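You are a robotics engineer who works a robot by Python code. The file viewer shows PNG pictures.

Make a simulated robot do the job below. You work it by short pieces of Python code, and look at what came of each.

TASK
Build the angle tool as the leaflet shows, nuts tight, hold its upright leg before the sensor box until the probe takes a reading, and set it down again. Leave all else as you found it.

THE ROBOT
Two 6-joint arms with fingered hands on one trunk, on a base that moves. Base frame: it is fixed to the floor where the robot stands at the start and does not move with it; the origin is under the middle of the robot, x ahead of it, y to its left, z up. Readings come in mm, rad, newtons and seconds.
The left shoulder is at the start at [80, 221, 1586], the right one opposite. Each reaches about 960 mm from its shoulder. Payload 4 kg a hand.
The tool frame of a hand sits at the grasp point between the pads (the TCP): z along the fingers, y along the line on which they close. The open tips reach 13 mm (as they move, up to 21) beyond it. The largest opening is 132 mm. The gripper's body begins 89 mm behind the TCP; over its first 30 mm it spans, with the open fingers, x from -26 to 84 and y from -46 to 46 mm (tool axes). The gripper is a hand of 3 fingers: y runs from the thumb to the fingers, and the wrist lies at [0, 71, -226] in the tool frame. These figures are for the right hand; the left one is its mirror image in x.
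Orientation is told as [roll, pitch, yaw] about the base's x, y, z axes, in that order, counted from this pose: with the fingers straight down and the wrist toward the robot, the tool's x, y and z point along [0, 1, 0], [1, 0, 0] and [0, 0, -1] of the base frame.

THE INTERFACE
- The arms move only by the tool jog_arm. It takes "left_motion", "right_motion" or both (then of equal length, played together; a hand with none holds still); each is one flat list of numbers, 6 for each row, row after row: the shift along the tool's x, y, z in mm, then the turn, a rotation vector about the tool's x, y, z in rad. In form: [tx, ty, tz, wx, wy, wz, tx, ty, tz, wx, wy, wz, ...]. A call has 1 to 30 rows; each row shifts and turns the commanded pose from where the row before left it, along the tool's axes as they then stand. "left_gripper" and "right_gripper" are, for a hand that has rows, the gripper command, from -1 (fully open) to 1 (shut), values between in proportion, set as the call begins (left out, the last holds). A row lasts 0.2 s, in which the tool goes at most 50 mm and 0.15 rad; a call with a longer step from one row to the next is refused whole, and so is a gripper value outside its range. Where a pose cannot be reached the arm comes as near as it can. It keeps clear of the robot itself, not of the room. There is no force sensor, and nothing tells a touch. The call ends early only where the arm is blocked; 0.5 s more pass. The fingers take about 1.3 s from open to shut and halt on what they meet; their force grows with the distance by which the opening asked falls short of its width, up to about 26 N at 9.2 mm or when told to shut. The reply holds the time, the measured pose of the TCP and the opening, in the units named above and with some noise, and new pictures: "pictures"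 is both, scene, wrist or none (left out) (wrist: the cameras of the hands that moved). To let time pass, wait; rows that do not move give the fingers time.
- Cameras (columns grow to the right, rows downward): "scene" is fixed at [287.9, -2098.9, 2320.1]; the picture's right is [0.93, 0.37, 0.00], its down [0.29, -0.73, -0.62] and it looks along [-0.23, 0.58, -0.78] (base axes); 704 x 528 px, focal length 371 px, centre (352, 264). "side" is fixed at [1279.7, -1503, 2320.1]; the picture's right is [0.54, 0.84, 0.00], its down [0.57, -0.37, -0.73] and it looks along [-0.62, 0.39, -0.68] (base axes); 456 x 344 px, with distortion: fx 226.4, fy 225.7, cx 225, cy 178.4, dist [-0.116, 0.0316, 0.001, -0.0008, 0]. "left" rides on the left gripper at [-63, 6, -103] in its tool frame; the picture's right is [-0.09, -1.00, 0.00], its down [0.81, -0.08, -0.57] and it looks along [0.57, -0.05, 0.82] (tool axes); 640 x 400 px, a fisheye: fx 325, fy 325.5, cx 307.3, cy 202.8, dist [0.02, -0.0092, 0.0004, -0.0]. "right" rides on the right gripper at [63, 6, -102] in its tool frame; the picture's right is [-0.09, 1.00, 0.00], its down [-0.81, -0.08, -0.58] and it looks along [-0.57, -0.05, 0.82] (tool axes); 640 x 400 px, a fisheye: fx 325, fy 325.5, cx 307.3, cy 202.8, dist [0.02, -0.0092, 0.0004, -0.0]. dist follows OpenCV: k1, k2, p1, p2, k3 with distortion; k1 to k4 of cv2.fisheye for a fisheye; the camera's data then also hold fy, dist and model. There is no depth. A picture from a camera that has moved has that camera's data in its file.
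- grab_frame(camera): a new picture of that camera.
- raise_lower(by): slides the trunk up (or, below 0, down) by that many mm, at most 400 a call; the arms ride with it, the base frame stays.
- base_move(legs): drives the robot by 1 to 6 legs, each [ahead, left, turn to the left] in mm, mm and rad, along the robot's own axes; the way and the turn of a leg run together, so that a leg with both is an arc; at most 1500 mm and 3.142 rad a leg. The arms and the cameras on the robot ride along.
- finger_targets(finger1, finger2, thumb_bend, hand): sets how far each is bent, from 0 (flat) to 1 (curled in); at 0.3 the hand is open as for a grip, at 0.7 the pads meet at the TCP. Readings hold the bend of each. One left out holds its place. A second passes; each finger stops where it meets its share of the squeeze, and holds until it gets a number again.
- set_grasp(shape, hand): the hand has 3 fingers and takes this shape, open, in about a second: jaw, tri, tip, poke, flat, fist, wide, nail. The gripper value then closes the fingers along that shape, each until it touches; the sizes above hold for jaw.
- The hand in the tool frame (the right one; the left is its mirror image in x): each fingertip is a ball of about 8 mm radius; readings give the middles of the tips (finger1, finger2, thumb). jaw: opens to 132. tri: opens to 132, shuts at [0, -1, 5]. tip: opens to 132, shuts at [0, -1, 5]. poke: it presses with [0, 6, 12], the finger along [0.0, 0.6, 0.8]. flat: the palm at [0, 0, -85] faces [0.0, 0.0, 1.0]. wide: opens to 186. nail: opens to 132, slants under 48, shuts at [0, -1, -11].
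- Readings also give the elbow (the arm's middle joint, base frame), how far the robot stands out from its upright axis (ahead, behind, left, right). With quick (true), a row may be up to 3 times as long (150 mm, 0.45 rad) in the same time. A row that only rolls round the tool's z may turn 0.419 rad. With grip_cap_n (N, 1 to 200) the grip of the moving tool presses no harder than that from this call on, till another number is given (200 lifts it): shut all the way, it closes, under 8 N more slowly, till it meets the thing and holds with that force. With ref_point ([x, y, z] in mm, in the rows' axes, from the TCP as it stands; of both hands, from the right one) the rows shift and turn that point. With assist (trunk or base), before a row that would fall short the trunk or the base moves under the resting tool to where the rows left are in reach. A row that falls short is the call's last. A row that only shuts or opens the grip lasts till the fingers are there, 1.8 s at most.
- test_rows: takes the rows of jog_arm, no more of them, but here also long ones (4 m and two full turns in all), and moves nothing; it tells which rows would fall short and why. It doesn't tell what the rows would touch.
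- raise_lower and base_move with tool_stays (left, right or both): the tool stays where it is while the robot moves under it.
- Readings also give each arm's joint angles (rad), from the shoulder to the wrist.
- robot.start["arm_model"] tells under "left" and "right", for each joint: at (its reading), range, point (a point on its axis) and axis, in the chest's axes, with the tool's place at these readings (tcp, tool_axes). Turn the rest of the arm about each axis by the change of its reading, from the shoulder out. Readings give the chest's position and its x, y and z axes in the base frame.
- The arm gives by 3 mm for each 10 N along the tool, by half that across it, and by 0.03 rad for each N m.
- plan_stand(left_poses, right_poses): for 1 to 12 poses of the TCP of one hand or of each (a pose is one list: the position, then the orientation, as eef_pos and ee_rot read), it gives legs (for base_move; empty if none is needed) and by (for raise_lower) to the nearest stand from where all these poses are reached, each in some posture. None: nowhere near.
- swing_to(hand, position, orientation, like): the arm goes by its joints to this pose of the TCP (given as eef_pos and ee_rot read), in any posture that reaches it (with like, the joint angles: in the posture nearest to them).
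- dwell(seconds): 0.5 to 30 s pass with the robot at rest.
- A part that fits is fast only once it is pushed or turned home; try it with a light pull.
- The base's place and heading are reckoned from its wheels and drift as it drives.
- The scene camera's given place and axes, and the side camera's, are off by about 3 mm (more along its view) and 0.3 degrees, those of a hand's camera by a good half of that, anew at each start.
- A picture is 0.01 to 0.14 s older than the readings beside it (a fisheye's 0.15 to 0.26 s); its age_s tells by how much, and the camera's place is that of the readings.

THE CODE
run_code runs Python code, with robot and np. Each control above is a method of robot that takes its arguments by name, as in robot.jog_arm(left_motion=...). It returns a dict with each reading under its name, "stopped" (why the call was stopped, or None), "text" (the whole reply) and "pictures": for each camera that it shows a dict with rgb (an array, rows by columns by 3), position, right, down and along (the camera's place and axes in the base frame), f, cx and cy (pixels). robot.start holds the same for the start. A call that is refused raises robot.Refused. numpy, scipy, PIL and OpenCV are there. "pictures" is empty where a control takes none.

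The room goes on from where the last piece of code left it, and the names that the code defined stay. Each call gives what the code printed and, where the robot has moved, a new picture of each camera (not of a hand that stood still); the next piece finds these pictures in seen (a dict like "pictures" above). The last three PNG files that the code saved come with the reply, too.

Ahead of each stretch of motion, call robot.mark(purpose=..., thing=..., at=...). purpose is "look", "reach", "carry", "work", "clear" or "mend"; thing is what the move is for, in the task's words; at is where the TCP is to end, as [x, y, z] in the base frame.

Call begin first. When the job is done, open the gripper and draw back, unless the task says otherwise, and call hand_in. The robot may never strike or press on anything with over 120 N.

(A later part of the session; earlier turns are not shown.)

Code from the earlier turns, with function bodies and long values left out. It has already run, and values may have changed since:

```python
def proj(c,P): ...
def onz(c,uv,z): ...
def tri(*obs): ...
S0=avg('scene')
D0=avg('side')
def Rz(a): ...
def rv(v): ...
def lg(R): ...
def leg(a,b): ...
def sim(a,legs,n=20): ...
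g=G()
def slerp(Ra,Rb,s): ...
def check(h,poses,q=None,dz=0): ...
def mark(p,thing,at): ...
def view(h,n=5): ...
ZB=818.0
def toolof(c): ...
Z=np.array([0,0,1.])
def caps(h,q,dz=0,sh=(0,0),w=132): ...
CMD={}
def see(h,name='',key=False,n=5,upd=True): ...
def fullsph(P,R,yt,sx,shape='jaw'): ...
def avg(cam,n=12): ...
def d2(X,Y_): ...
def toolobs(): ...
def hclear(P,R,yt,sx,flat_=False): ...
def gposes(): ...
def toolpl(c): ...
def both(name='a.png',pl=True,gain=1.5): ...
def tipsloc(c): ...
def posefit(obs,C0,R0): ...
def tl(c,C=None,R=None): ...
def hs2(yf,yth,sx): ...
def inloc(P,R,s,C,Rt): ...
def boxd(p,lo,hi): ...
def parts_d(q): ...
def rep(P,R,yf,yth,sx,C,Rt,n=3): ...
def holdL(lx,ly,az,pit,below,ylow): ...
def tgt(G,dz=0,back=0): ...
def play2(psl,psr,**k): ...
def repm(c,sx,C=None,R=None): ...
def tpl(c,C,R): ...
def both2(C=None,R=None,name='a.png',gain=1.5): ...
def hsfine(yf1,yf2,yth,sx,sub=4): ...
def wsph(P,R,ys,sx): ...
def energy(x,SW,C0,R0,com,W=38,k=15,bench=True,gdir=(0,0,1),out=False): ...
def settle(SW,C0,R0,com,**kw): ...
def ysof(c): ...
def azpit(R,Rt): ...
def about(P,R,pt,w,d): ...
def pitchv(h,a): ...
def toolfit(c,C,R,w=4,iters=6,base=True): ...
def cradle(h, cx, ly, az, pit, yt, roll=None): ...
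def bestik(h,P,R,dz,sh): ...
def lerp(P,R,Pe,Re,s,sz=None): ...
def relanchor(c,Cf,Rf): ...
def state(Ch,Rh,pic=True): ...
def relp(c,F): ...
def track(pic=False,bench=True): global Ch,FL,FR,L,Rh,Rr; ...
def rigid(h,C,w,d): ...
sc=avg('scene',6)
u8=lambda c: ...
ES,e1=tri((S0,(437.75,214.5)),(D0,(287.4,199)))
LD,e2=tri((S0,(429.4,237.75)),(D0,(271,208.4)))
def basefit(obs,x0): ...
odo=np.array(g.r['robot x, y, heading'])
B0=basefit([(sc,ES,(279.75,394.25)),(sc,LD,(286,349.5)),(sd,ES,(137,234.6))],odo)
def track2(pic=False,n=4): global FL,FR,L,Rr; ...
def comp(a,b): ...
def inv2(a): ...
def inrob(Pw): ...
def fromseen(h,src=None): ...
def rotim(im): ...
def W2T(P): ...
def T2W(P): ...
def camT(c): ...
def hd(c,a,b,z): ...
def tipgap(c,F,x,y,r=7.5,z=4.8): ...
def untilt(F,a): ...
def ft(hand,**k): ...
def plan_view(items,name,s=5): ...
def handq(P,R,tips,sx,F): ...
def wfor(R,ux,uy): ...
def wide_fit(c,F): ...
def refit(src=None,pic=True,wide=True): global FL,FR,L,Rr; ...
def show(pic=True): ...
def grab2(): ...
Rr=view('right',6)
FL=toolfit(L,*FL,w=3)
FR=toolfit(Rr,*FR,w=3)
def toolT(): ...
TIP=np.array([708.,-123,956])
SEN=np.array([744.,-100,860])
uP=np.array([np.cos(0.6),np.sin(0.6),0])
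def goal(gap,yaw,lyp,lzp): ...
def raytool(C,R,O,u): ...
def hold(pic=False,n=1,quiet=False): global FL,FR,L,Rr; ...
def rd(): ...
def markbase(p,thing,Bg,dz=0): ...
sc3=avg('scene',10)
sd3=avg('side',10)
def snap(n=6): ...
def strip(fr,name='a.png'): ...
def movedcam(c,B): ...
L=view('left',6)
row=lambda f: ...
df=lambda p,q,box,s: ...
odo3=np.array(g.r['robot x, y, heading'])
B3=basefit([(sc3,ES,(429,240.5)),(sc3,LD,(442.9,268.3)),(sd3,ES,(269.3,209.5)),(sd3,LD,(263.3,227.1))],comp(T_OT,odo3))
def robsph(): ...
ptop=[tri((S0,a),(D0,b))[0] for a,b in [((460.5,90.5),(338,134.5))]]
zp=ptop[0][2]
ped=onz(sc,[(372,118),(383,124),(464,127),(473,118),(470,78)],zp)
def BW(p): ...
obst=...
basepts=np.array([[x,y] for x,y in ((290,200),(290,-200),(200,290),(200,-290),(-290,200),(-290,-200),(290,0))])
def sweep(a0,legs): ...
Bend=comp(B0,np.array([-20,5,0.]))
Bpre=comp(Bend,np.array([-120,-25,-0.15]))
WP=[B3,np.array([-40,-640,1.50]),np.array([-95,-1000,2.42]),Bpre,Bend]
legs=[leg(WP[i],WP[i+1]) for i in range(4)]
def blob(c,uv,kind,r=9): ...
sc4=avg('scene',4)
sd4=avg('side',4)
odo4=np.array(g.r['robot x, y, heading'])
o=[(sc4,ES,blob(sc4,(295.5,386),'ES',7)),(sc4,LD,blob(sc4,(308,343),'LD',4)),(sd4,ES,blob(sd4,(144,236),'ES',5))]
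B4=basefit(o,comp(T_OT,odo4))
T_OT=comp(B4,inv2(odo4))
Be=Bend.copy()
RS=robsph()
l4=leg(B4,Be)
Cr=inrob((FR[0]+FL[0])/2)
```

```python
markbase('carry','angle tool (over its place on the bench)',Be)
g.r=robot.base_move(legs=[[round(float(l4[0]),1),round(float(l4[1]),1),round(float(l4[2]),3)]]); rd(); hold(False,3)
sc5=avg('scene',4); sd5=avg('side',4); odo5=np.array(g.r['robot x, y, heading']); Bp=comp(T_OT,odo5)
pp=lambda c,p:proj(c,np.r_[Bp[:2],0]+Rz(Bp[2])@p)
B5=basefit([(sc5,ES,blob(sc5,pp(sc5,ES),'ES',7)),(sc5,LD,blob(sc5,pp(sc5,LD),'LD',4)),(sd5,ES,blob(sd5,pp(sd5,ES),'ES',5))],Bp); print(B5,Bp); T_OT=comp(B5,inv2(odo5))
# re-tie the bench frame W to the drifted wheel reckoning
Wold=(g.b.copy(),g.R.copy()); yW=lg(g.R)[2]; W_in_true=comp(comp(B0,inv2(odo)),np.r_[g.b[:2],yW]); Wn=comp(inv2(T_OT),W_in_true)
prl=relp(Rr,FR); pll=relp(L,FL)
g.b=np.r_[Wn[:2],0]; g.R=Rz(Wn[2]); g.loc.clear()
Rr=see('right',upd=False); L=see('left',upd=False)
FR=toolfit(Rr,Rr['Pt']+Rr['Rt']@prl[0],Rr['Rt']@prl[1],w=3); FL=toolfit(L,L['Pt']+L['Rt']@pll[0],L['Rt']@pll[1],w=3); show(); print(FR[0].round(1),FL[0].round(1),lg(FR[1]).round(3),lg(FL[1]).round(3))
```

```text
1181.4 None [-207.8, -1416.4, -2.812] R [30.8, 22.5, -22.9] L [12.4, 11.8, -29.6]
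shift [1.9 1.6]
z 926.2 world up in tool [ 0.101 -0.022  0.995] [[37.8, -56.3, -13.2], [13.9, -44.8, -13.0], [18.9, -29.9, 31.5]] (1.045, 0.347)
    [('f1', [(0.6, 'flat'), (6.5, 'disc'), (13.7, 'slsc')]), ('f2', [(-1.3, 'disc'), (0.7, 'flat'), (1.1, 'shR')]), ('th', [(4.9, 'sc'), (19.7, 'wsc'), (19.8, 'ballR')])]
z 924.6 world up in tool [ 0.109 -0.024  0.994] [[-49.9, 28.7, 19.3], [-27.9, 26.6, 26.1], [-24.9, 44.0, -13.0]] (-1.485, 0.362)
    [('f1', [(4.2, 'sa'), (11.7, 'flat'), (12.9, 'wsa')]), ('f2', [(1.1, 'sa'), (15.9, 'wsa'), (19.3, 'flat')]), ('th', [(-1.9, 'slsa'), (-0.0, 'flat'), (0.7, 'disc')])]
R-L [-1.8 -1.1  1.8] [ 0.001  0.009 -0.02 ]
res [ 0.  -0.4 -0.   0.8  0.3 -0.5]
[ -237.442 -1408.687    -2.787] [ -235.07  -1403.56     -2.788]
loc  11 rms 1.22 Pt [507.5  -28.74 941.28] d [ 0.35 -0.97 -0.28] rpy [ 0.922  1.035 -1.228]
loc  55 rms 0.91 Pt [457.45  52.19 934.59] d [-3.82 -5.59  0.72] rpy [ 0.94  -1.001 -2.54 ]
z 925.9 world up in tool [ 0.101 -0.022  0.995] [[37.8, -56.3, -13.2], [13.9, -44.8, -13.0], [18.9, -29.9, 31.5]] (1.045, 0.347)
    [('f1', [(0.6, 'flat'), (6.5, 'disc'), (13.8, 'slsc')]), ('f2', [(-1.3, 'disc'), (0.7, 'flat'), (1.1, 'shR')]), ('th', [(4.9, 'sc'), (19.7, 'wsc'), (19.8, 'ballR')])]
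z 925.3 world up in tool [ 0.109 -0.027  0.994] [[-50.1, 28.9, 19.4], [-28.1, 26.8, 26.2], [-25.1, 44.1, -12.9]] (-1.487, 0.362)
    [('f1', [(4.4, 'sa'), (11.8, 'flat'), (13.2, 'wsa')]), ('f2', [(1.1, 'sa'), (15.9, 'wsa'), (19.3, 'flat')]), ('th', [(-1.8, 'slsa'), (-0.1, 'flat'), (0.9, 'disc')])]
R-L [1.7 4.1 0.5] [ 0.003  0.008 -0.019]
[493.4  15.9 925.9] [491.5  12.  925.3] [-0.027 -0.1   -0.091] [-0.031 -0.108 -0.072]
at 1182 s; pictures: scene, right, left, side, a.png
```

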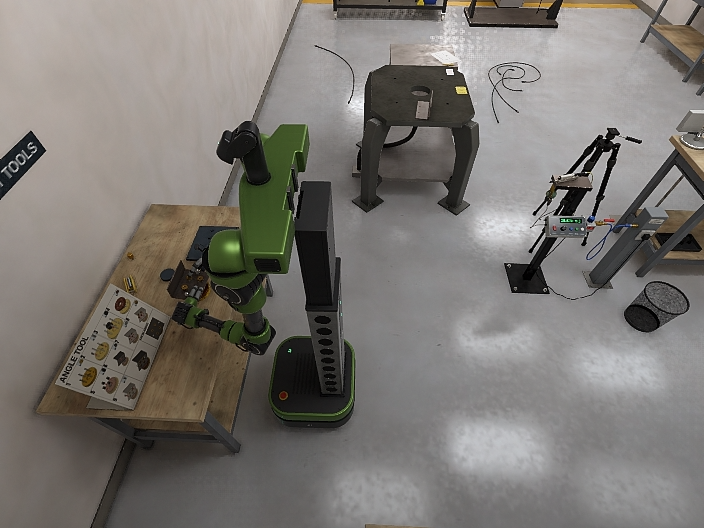

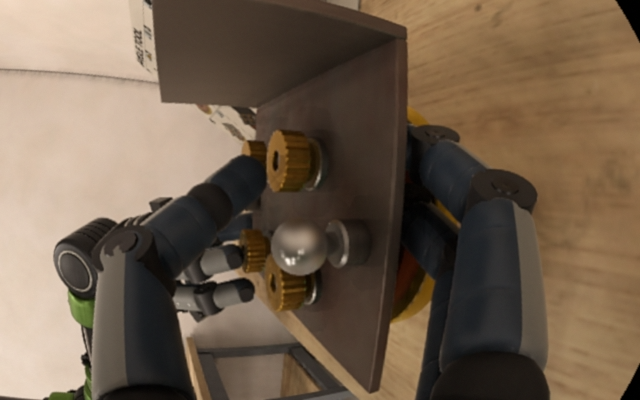

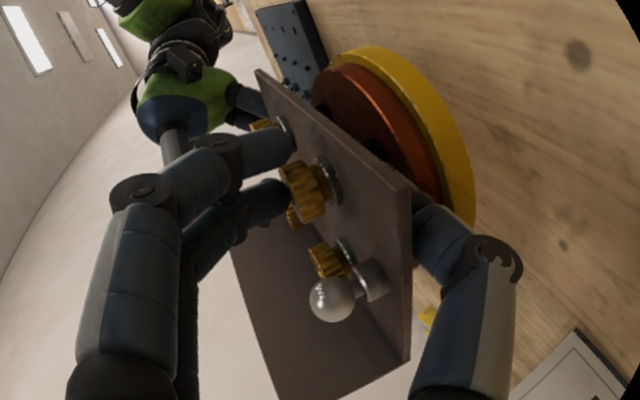

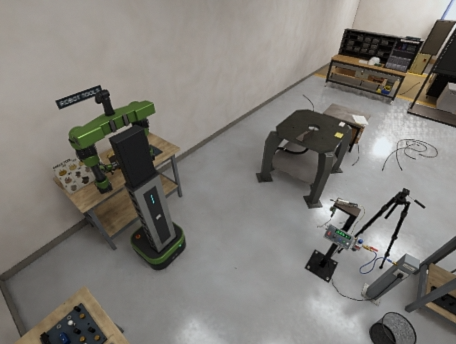

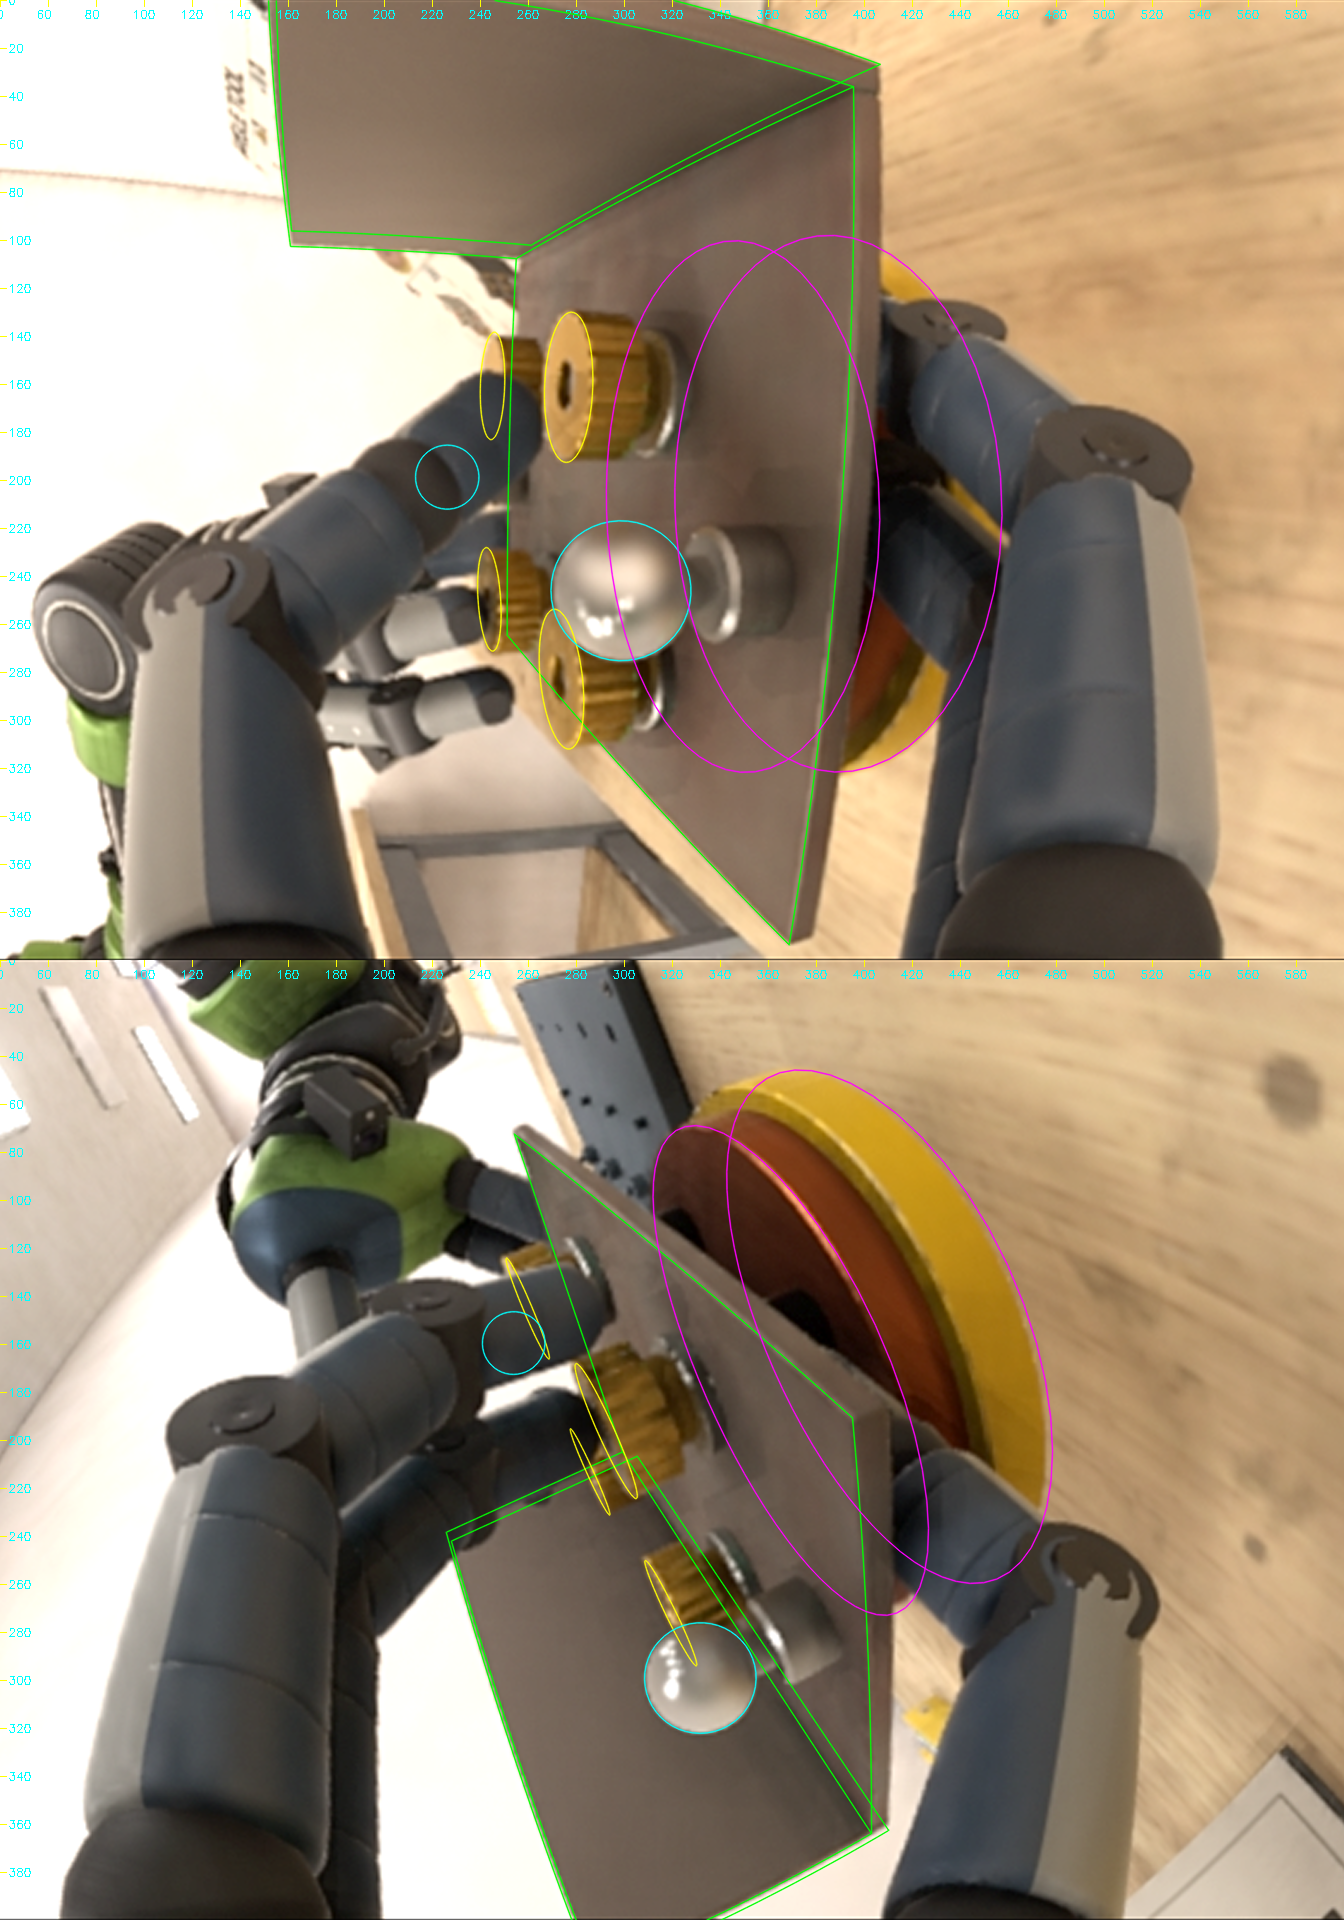

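```python
Rr=view('right',3); toolof(Rr); L=view('left',3); toolof(L)
FR=toolfit(Rr,Rr['Pt']+Rr['Rt']@relp(Rr,FR)[0],FR[1],w=3); FL=toolfit(L,*toolfit(L,L['Pt']+L['Rt']@pll[0],L['Rt']@pll[1],w=4),w=3); show(False)
Cm=(FR[0]+FL[0])/2; Rm=slerp(FR[1],FL[1],0.5); w=wfor(Rm,0,0); D=871.6-Cm[2]-0.5; print(Cm.round(1),w.round(3),D)
CMD['right']=(Rr['Pt']+[0,0,4.5],Rr['Rt'].copy(),0.); CMD['left']=(L['Pt']+[0,0,2.5],L['Rt'].copy(),0.)
fz=[0.03,0.12,0.26,0.42,0.57,0.69,0.78,0.85,0.9,0.94,0.97,1.0]; fr=[0,0.03,0.1,0.22,0.38,0.55,0.72,0.86,0.95,1,1,1]
psr=[rigid('right',Cm,w*r,np.array([0,0,(D-4.5)*z])) for z,r in zip(fz,fr)]; psl=[rigid('left',Cm,w*r,np.array([0,0,(D-2.5)*z])) for z,r in zip(fz,fr)]
ck=check('right',psr),check('left',psl); print(ck)
for h,ps,sx in (('right',psr,1),('left',psl,-1)):
    s=fullsph(*ps[-1],31,sx); print(h,'lowest above bench',(s[:,2]-s[:,3]).min().round(1)-ZB)
assert min(c['margin'] for c in ck)>0.05
mark('carry','angle tool (set down on the bench)',psr[-1][0]); play2(psl,psr); rd(); hold(True,3); print(FR[0].round(1),FL[0].round(1))
```

```text
z 926.2 world up in tool [ 0.101 -0.022  0.995] [[37.8, -56.3, -13.2], [13.9, -44.8, -13.0], [18.9, -29.9, 31.5]] (1.045, 0.347)
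    [('f1', [(0.6, 'flat'), (6.5, 'disc'), (13.8, 'slsc')]), ('f2', [(-1.3, 'disc'), (0.7, 'flat'), (1.1, 'shR')]), ('th', [(4.9, 'sc'), (19.7, 'wsc'), (19.8, 'ballR')])]
z 924.6 world up in tool [ 0.11  -0.025  0.994] [[-50.1, 28.9, 19.4], [-28.1, 26.8, 26.2], [-25.1, 44.2, -12.9]] (-1.487, 0.362)
    [('f1', [(4.4, 'sa'), (11.8, 'flat'), (13.2, 'wsa')]), ('f2', [(1.1, 'sa'), (15.9, 'wsa'), (19.3, 'flat')]), ('th', [(-1.8, 'slsa'), (-0.1, 'flat'), (0.9, 'disc')])]
R-L [-2.1 -1.   1.8] [ 0.001  0.009 -0.021]
[494.2  17.3 925.4] [ 0.032  0.103 -0.   ] -54.268559405067776
({'margin': np.float64(0.2), 'err': np.float64(0.0), 'dq': np.float64(0.05), 'q': array([ 0.47,  0.17,  0.  ,  0.84,  1.8 , -1.81,  0.72])}, {'margin': np.float64(0.94), 'err': np.float64(0.0), 'dq': np.float64(0.03), 'q': array([-0.34,  0.04,  0.  ,  1.41,  0.47, -1.05, -1.58])})
right lowest above bench 16.840396471364215
left lowest above bench 20.54039647136426
left 1184.9 e [-0.5 -0.1  0.9] [-0.001 -0.011 -0.003] [[-11.6, 12.4, 4.9], [12.2, 10.9, 6.9], [0.4, -29.6, 4.1]] None
right 1184.9 e [ 1.3 -0.6 -2.2] [-0.012 -0.012  0.007] [[11.9, 28.0, 6.1], [-12.1, 18.7, 5.5], [0.3, -22.9, 4.4]] None
1184.9 None [-207.7, -1416.4, -2.812] R [28.0, 18.7, -22.9] L [12.4, 10.9, -29.6]
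shift [3.5 0.6]
z 872.8 world up in tool [0.004 0.003 1.   ] [[36.6, -56.1, -13.2], [14.1, -43.6, -12.5], [18.8, -30.1, 28.5]] (1.051, 0.356)
    [('f1', [(0.6, 'flat'), (6.3, 'disc'), (13.2, 'slsc')]), ('f2', [(-1.5, 'disc'), (0.1, 'flat'), (1.1, 'shR')]), ('th', [(1.9, 'sc'), (16.7, 'wsc'), (18.1, 'ballR')])]
z 871.4 world up in tool [ 0.013 -0.001  1.   ] [[-49.7, 28.6, 19.2], [-26.6, 26.2, 25.2], [-24.6, 44.0, -13.1]] (-1.482, 0.362)
    [('f1', [(3.9, 'sa'), (11.6, 'flat'), (12.7, 'wsa')]), ('f2', [(0.2, 'sa'), (15.0, 'wsa'), (18.4, 'flat')]), ('th', [(-1.9, 'slsa'), (0.0, 'flat'), (0.6, 'disc')])]
R-L [ 0.6 -0.2  1.3] [ 0.003  0.009 -0.017]
[494.6  16.8 872.8] [494.   17.1 871.4]
at 1185 s; pictures: scene, right, left, side, a.png
```

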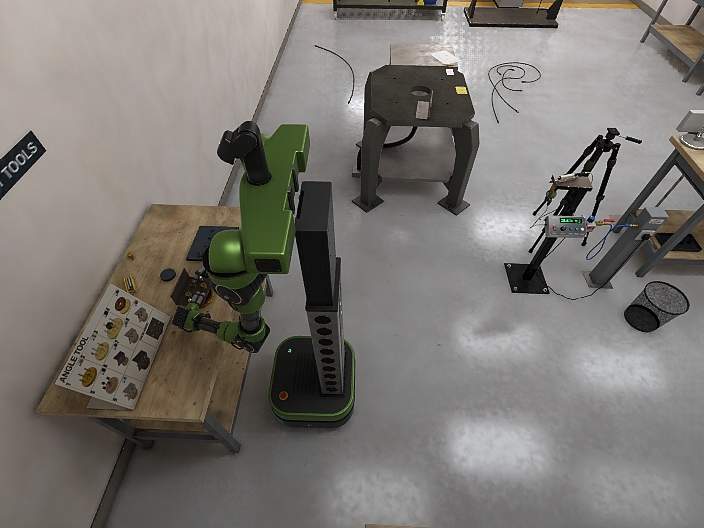

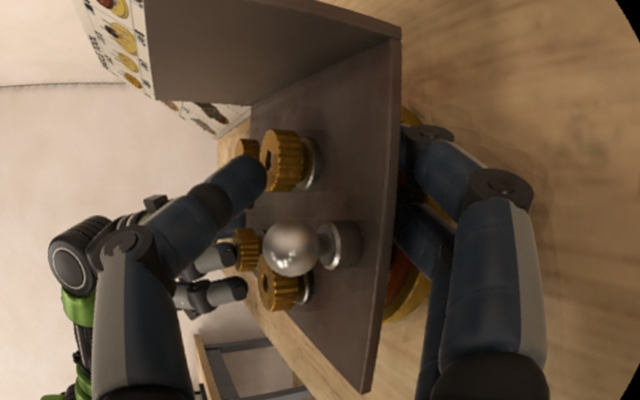

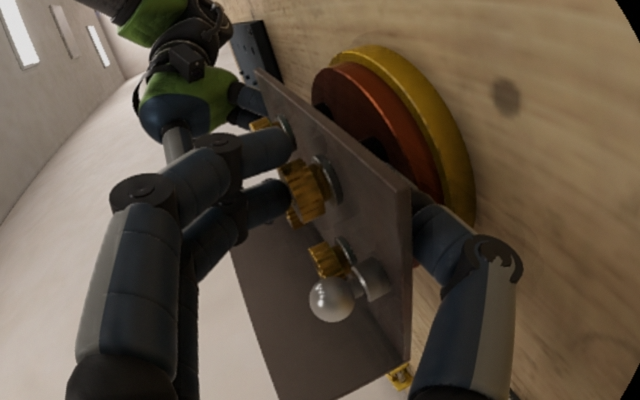

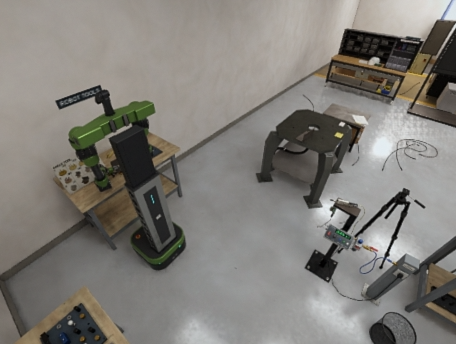

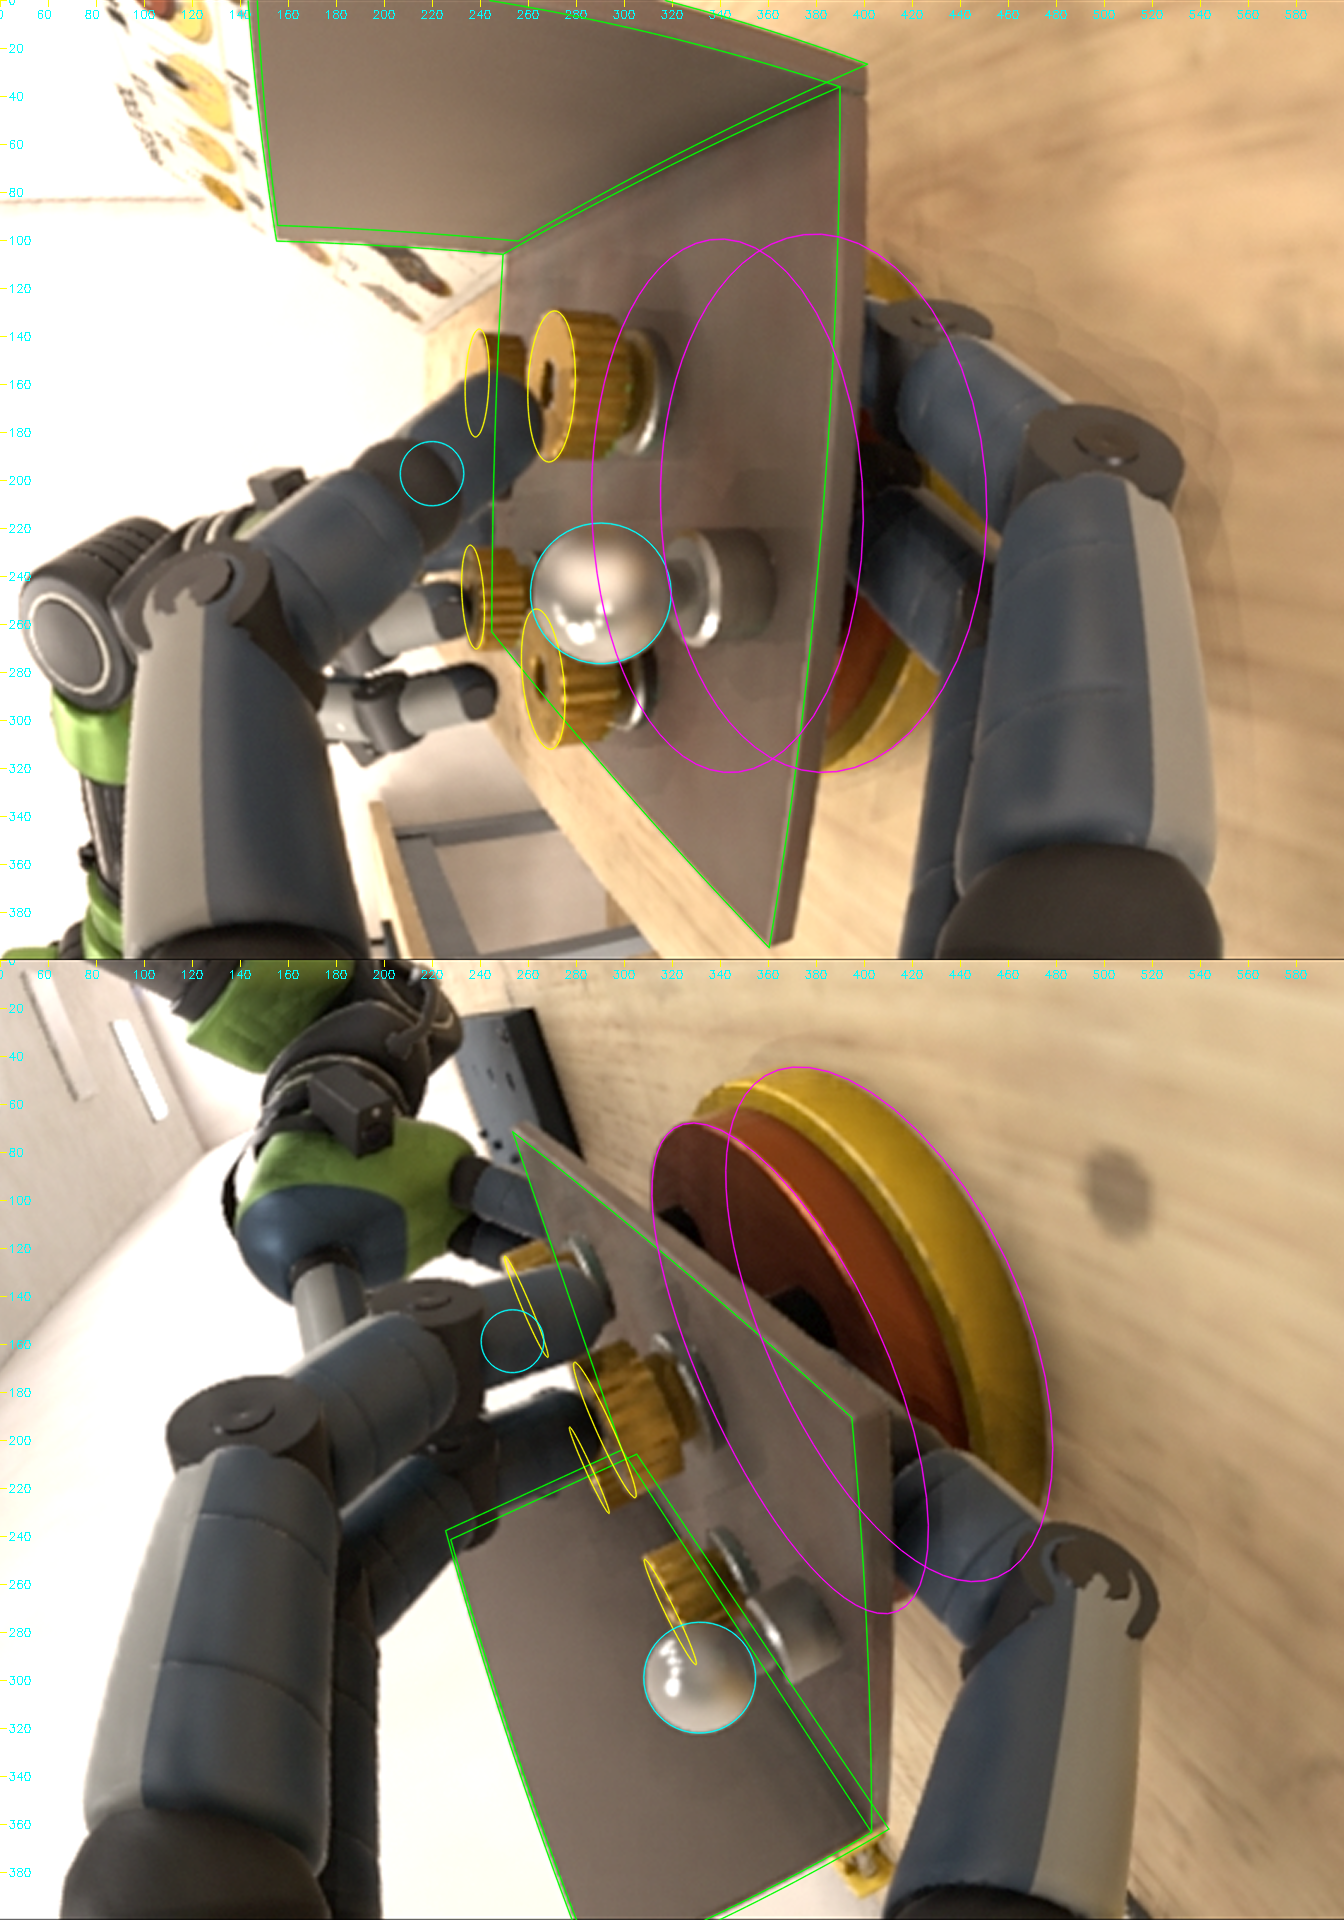

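```python
def clr(P,R,t,sx,F):
    a=rep(P,R,t[0],t[2],sx,*F,n=1)[0]; b=rep(P,R,t[1],t[2],sx,*F,n=2)[0]; return a[0][1],b[1][1],a[2][1]
dirR=np.array([-0.03,-1,0]); dirL=np.array([-0.06,1,0])
for d in (0,4,8,14,20,28,36,46,56):
    dz=-min(d,10)*0.08
    print(d,'R',clr(Rr['Pt']+FR[1]@(dirR*d+[0,0,dz]),Rr['Rt'],(29.5,18.7,45),1,FR),'L',clr(L['Pt']+FL[1]@(dirL*d+[0,0,dz]),L['Rt'],(32,32,29.6),-1,FL))
Rz_=Rz(np.arctan2(-FR[1][0,1],FR[1][1,1]))
PR1=CMD['right'][0]+Rz_@dirR*56; PL1=CMD['left'][0]+Rz_@dirL*56
PR2=PR1+[-15,-45,110]; PL2=PL1+[-15,45,110]
print(check('right',[(CMD['right'][0]+(PR1-CMD['right'][0])*s,CMD['right'][1]) for s in (0.5,1)]+[(PR1+(PR2-PR1)*s,CMD['right'][1]) for s in (0.3,0.6,1)]))
print(check('left',[(CMD['left'][0]+(PL1-CMD['left'][0])*s,CMD['left'][1]) for s in (0.5,1)]+[(PL1+(PL2-PL1)*s,CMD['left'][1]) for s in (0.3,0.6,1)]))
s=fullsph(PR1,CMD['right'][1],30,1); m=s[:,1]-s[:,3]<-185; print('right over tray: lowest',(s[m,2]-s[m,3]).min().round())
```

```text
0 R ([(1.9, 'flat')], [(-1.5, 'disc'), (0.1, 'flat')], [(21.4, 'sc')]) L ([(18.3, 'sa')], [(18.6, 'sa'), (33.4, 'wsa')], [(-1.9, 'slsa')])
4 R ([(2.3, 'flat')], [(-0.0, 'disc'), (0.4, 'flat')], [(21.1, 'sc')]) L ([(17.8, 'sa')], [(18.3, 'sa'), (33.1, 'wsa')], [(0.4, 'flat')])
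8 R ([(2.6, 'flat')], [(0.8, 'flat'), (1.3, 'disc')], [(20.7, 'sc')]) L ([(17.8, 'sa')], [(17.9, 'sa'), (32.7, 'wsa')], [(0.7, 'flat')])
14 R ([(2.7, 'flat')], [(0.9, 'flat'), (2.0, 'shR')], [(20.6, 'sc')]) L ([(18.6, 'sa')], [(17.8, 'sa'), (32.6, 'wsa')], [(0.8, 'flat')])
20 R ([(2.7, 'flat')], [(0.9, 'flat'), (2.7, 'shR')], [(19.8, 'ballR')]) L ([(20.3, 'sa')], [(18.0, 'sa'), (30.8, 'ballL')], [(0.8, 'flat')])
28 R ([(4.3, 'flat')], [(0.9, 'flat'), (4.7, 'shR')], [(15.5, 'ballR')]) L ([(22.8, 'sa')], [(19.7, 'sa'), (27.9, 'ballL')], [(0.8, 'flat')])
36 R ([(9.7, 'flat')], [(0.9, 'flat'), (9.8, 'shR')], [(12.4, 'ballR')]) L ([(26.3, 'sa')], [(22.9, 'sa'), (26.3, 'ballL')], [(0.9, 'flat')])
46 R ([(18.4, 'flat')], [(5.7, 'flat'), (16.8, 'bodyR')], [(11.3, 'ballR')]) L ([(28.5, 'flat')], [(26.4, 'ballL'), (28.3, 'sa')], [(5.9, 'flat')])
56 R ([(27.8, 'flat')], [(14.4, 'flat'), (25.0, 'bodyR')], [(13.5, 'ballR')]) L ([(28.6, 'flat')], [(28.8, 'ballL'), (35.3, 'sa')], [(14.5, 'flat')])
{'margin': np.float64(0.07), 'err': np.float64(0.0), 'dq': np.float64(0.23), 'q': array([ 0.71,  0.11,  0.  ,  1.27,  1.84, -1.93,  1.16])}
{'margin': np.float64(0.54), 'err': np.float64(0.0), 'dq': np.float64(0.15), 'q': array([-0.08, -0.06,  0.  ,  1.84,  0.5 , -1.47, -1.67])}
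right over tray: lowest 849.0
at 1185 s; pictures: none, as the robot has not moved
```

```python
F_before=(FR,FL)
PR0_,RR0_=CMD['right'][:2]; PL0_,RL0_=CMD['left'][:2]
mark('clear','angle tool (let go and draw back)',PR0_+Rz_@dirR*66+[0,0,45])
ft('right',finger1=0.573,thumb_bend=0.49); ft('left',finger1=0.56,finger2=0.56)
tr_=np.array(g.r['right_fingertips'])[:,1]; tl_=np.array(g.r['left_fingertips'])[:,1]
assert tr_[2]<-36 and tl_[0]>27 and tl_[1]>27,(tr_,tl_)
dd=[1.5,5,11,19,28,37,46,54,60,64,66]; zz=[-0.3,-0.7,-0.8,-0.8,-0.8,-0.8,-0.5,4,16,32,45]
psr=[(PR0_+Rz_@dirR*d+[0,0,z],RR0_) for d,z in zip(dd,zz)]; psl=[(PL0_+Rz_@dirL*d+[0,0,z-1],RL0_) for d,z in zip(dd,zz)]
print(check('right',psr),check('left',psl))
play2(psl,psr)
Rr=view('right',3); toolof(Rr); L=view('left',3); toolof(L)
FR=toolfit(Rr,*toolfit(Rr,*F_before[0],w=6),w=3); FL=toolfit(L,*toolfit(L,*F_before[1],w=6),w=3); show(); print(FR[0].round(1),FL[0].round(1),lg(FR[1]).round(3),lg(FL[1]).round(3))
```

```text
{'finger1': 0.573, 'thumb_bend': 0.49} 1185.9 L [0.67, 0.68, 0.57] [12.4, 10.9, -29.6] R [30.1, 18.7, -43.9] None
{'finger1': 0.56, 'finger2': 0.56} 1186.9 L [0.56, 0.56, 0.57] [30.5, 31.2, -29.6] R [30.1, 18.7, -43.9] None
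{'margin': np.float64(0.09), 'err': np.float64(0.0), 'dq': np.float64(0.1), 'q': array([ 0.62,  0.16,  0.  ,  1.  ,  1.78, -1.9 ,  0.91])} {'margin': np.float64(0.76), 'err': np.float64(0.0), 'dq': np.float64(0.06), 'q': array([-0.17, -0.01,  0.  ,  1.59,  0.5 , -1.25, -1.68])}
left 1190.3 e [-3.   0.3  0.4] [ 0.002 -0.008 -0.003] [[-12.1, 30.5, 5.2], [12.0, 31.2, 5.5], [-0.6, -24.4, 2.9]] None
right 1190.3 e [ 0.5 -0.4 -8.6] [-0.007 -0.     0.006] [[11.2, 37.5, 7.1], [-12.0, 30.7, 8.3], [0.0, -43.9, 3.3]] None
z 870.9 world up in tool [ 0.056 -0.046  0.997] [[34.3, -119.7, 10.1], [13.4, -107.5, 10.2], [15.7, -85.9, 82.7]] (1.096, 0.339)
    [('f1', [(32.5, 'flat'), (42.1, 'leg'), (50.2, 'bodyR')]), ('f2', [(21.5, 'flat'), (29.8, 'bodyR'), (31.7, 'ballR')]), ('th', [(42.8, 'leg'), (48.5, 'ballR'), (66.8, 'bodyR')])]
z 870.0 world up in tool [ 0.004 -0.     1.   ] [[-59.9, 92.6, 79.5], [-37.6, 90.6, 88.2], [-30.7, 113.7, 36.5]] (-1.494, 0.364)
    [('f1', [(71.8, 'ballL'), (73.6, 'flat'), (77.5, 'sa')]), ('f2', [(64.9, 'ballL'), (78.4, 'sa'), (80.6, 'bodyL')]), ('th', [(39.3, 'flat'), (39.8, 'ballL'), (46.2, 'bodyL')])]
R-L [ 3.3 -2.6  0.7] [-0.047 -0.051 -0.048]
[497.2  10.9 870.9] [494.3  13.8 870. ] [-0.049 -0.053 -0.109] [-0.    -0.004 -0.061]
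at 1190 s; pictures: scene, right, left, side, a.png
```

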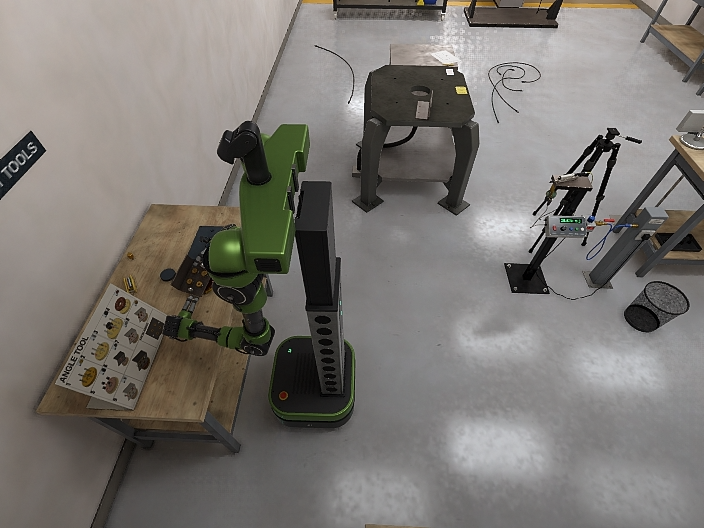

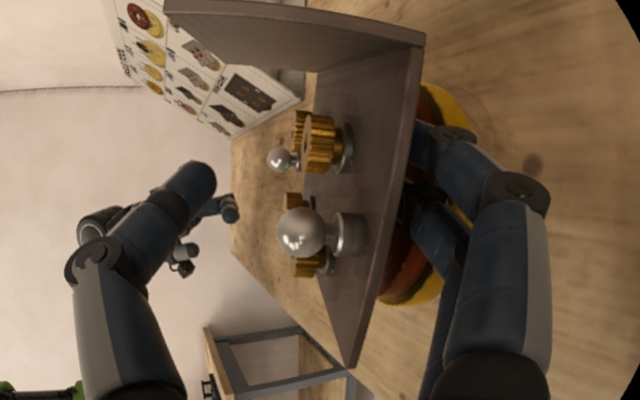

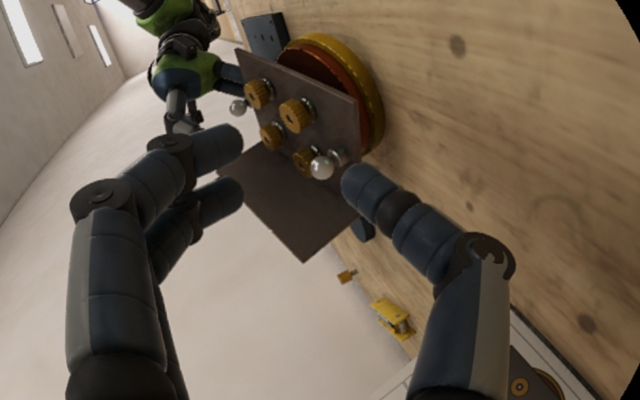

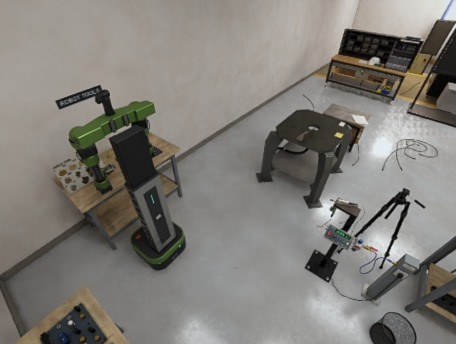

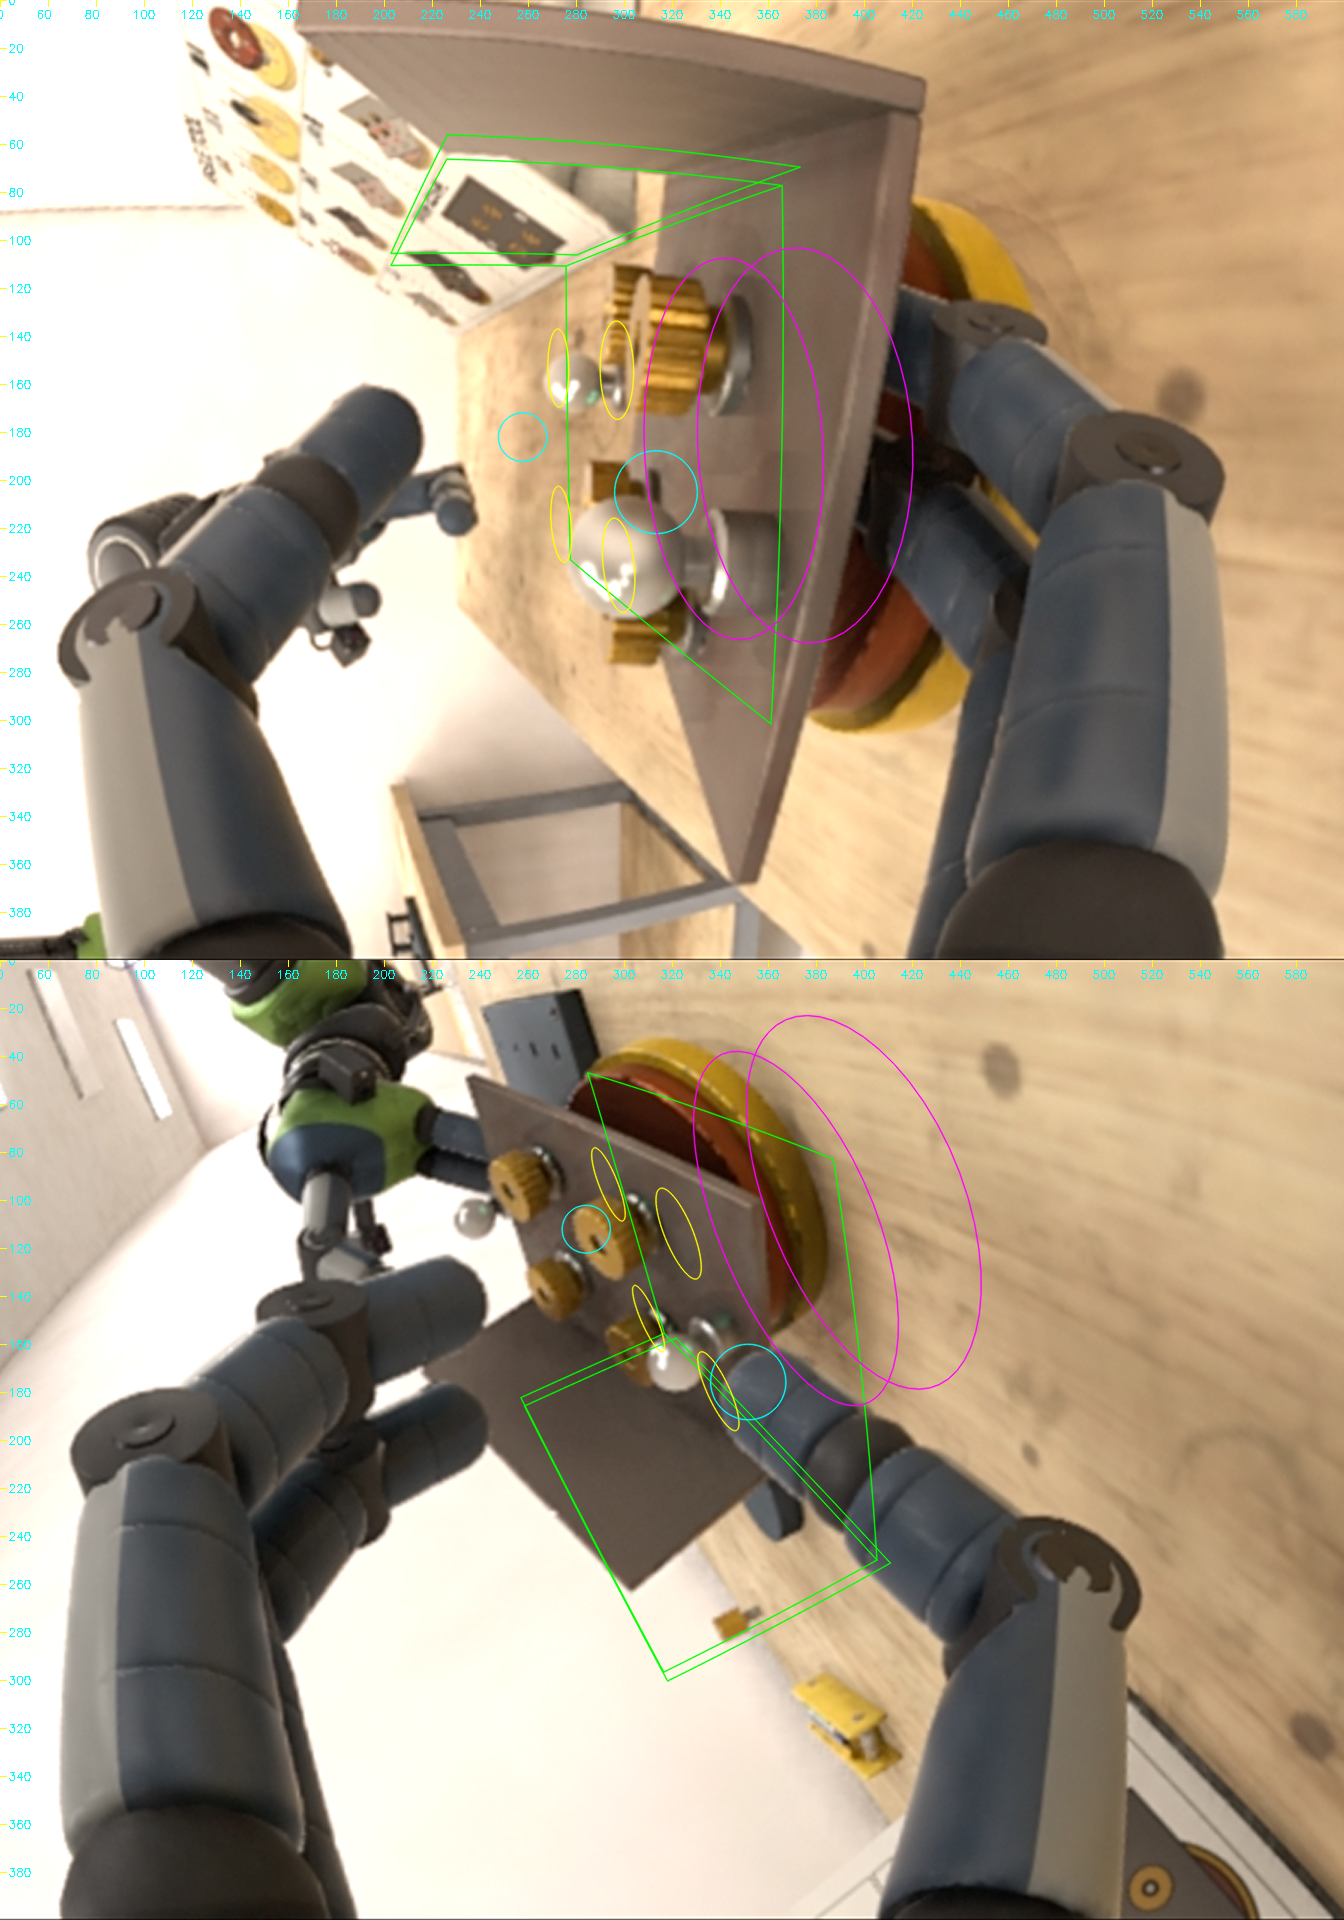

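```python
oR=[('o_near',(425.4,32.5)),('i_near',(412,46.7)),('f_near',(347,367.5)),('bR',(301.3,232)),('bL',(278.3,158.3)),('nsc',(307,143.75)),('i_far',(317,71.7)),('ti_near',(165,12.5))]
oL=[('f_near',(234.6,50)),('f_far',(353.3,103)),('bL',(321.3,168.75)),('bR',(238,107.5)),('nsa',(288.75,120)),('nsd',(252.5,96.7)),('nsc',(267.5,140.4)),('ti_far',(303.3,262.5))]
F0=(F_before[0][0]+[0,-40,15],rv(np.array([-0.25,0,0]))@F_before[0][1])
FR=posefit([(Rr,k,np.array(uv)) for k,uv in oR],*F0); FL=posefit([(L,k,np.array(uv)) for k,uv in oL],*F0)
FR=toolfit(Rr,*FR,w=3); FL=toolfit(L,*FL,w=3); show(); print(FR[0].round(1),FL[0].round(1),lg(FR[1]).round(3),lg(FL[1]).round(3))
for F in (FR,FL):
    t=np.linspace(0,2*np.pi,73); rim=F[0]+np.c_[65*np.cos(t),65*np.sin(t),np.full(73,-50.4)]@F[1].T; k=rim[:,2].argmin(); print('lowest rim',rim[k].round(1),round(t[k],2))
qr=handq(Rr['Pt'],Rr['Rt'],Rr['tips'][:,1],1,FR)
plan_view([(qr[0],(255,0,0)),(qr[1],(255,0,200)),(qr[2],(0,180,0))],'b.png')
```

```text
res [ 2.   0.9 -0.1 -2.2 -0.8  0.2  0.5 -0.9  0.5  0.  -0.2 -0.7 -0.9  0.8 -0.3  1. ]
res [-0.7 -0.3 -0.7  0.4  0.5 -0.4  0.4  1.1  1.3 -0.4  0.2 -0.1 -0.2 -0.3 -0.4  0.3]
z 886.2 world up in tool [ 0.004 -0.269  0.963] [[36.0, -53.7, -12.8], [13.2, -45.5, -12.1], [7.3, -41.4, 63.3]] (1.278, 0.095)
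    [('f1', [(0.3, 'flat'), (6.7, 'disc'), (10.6, 'slsc')]), ('f2', [(-1.0, 'disc'), (-0.4, 'flat'), (2.8, 'shR')]), ('th', [(30.3, 'ballR'), (37.6, 'sc'), (42.1, 'sd')])]
z 888.6 world up in tool [ 0.008 -0.259  0.966] [[-97.0, 111.2, 93.4], [-74.6, 111.5, 102.4], [-72.8, 148.1, 58.7]] (-1.251, 0.616)
    [('f1', [(100.0, 'flat'), (111.0, 'ballL'), (112.3, 'sa')]), ('f2', [(101.4, 'flat'), (101.7, 'ballL'), (109.7, 'sa')]), ('th', [(81.4, 'flat'), (96.8, 'ballL'), (102.9, 'bodyL')])]
R-L [ 1.3 -4.1 -3.7] [-0.01   0.012 -0.029]
[499.2 -47.8 886.2] [499.4 -42.6 888.6] [-0.27   0.036 -0.295] [-0.262  0.027 -0.265]
lowest rim [513.8  -0.9 820.2] 1.57
lowest rim [512.9   5.2 823.1] 1.57
at 1190 s; pictures: a.png, b.png
```

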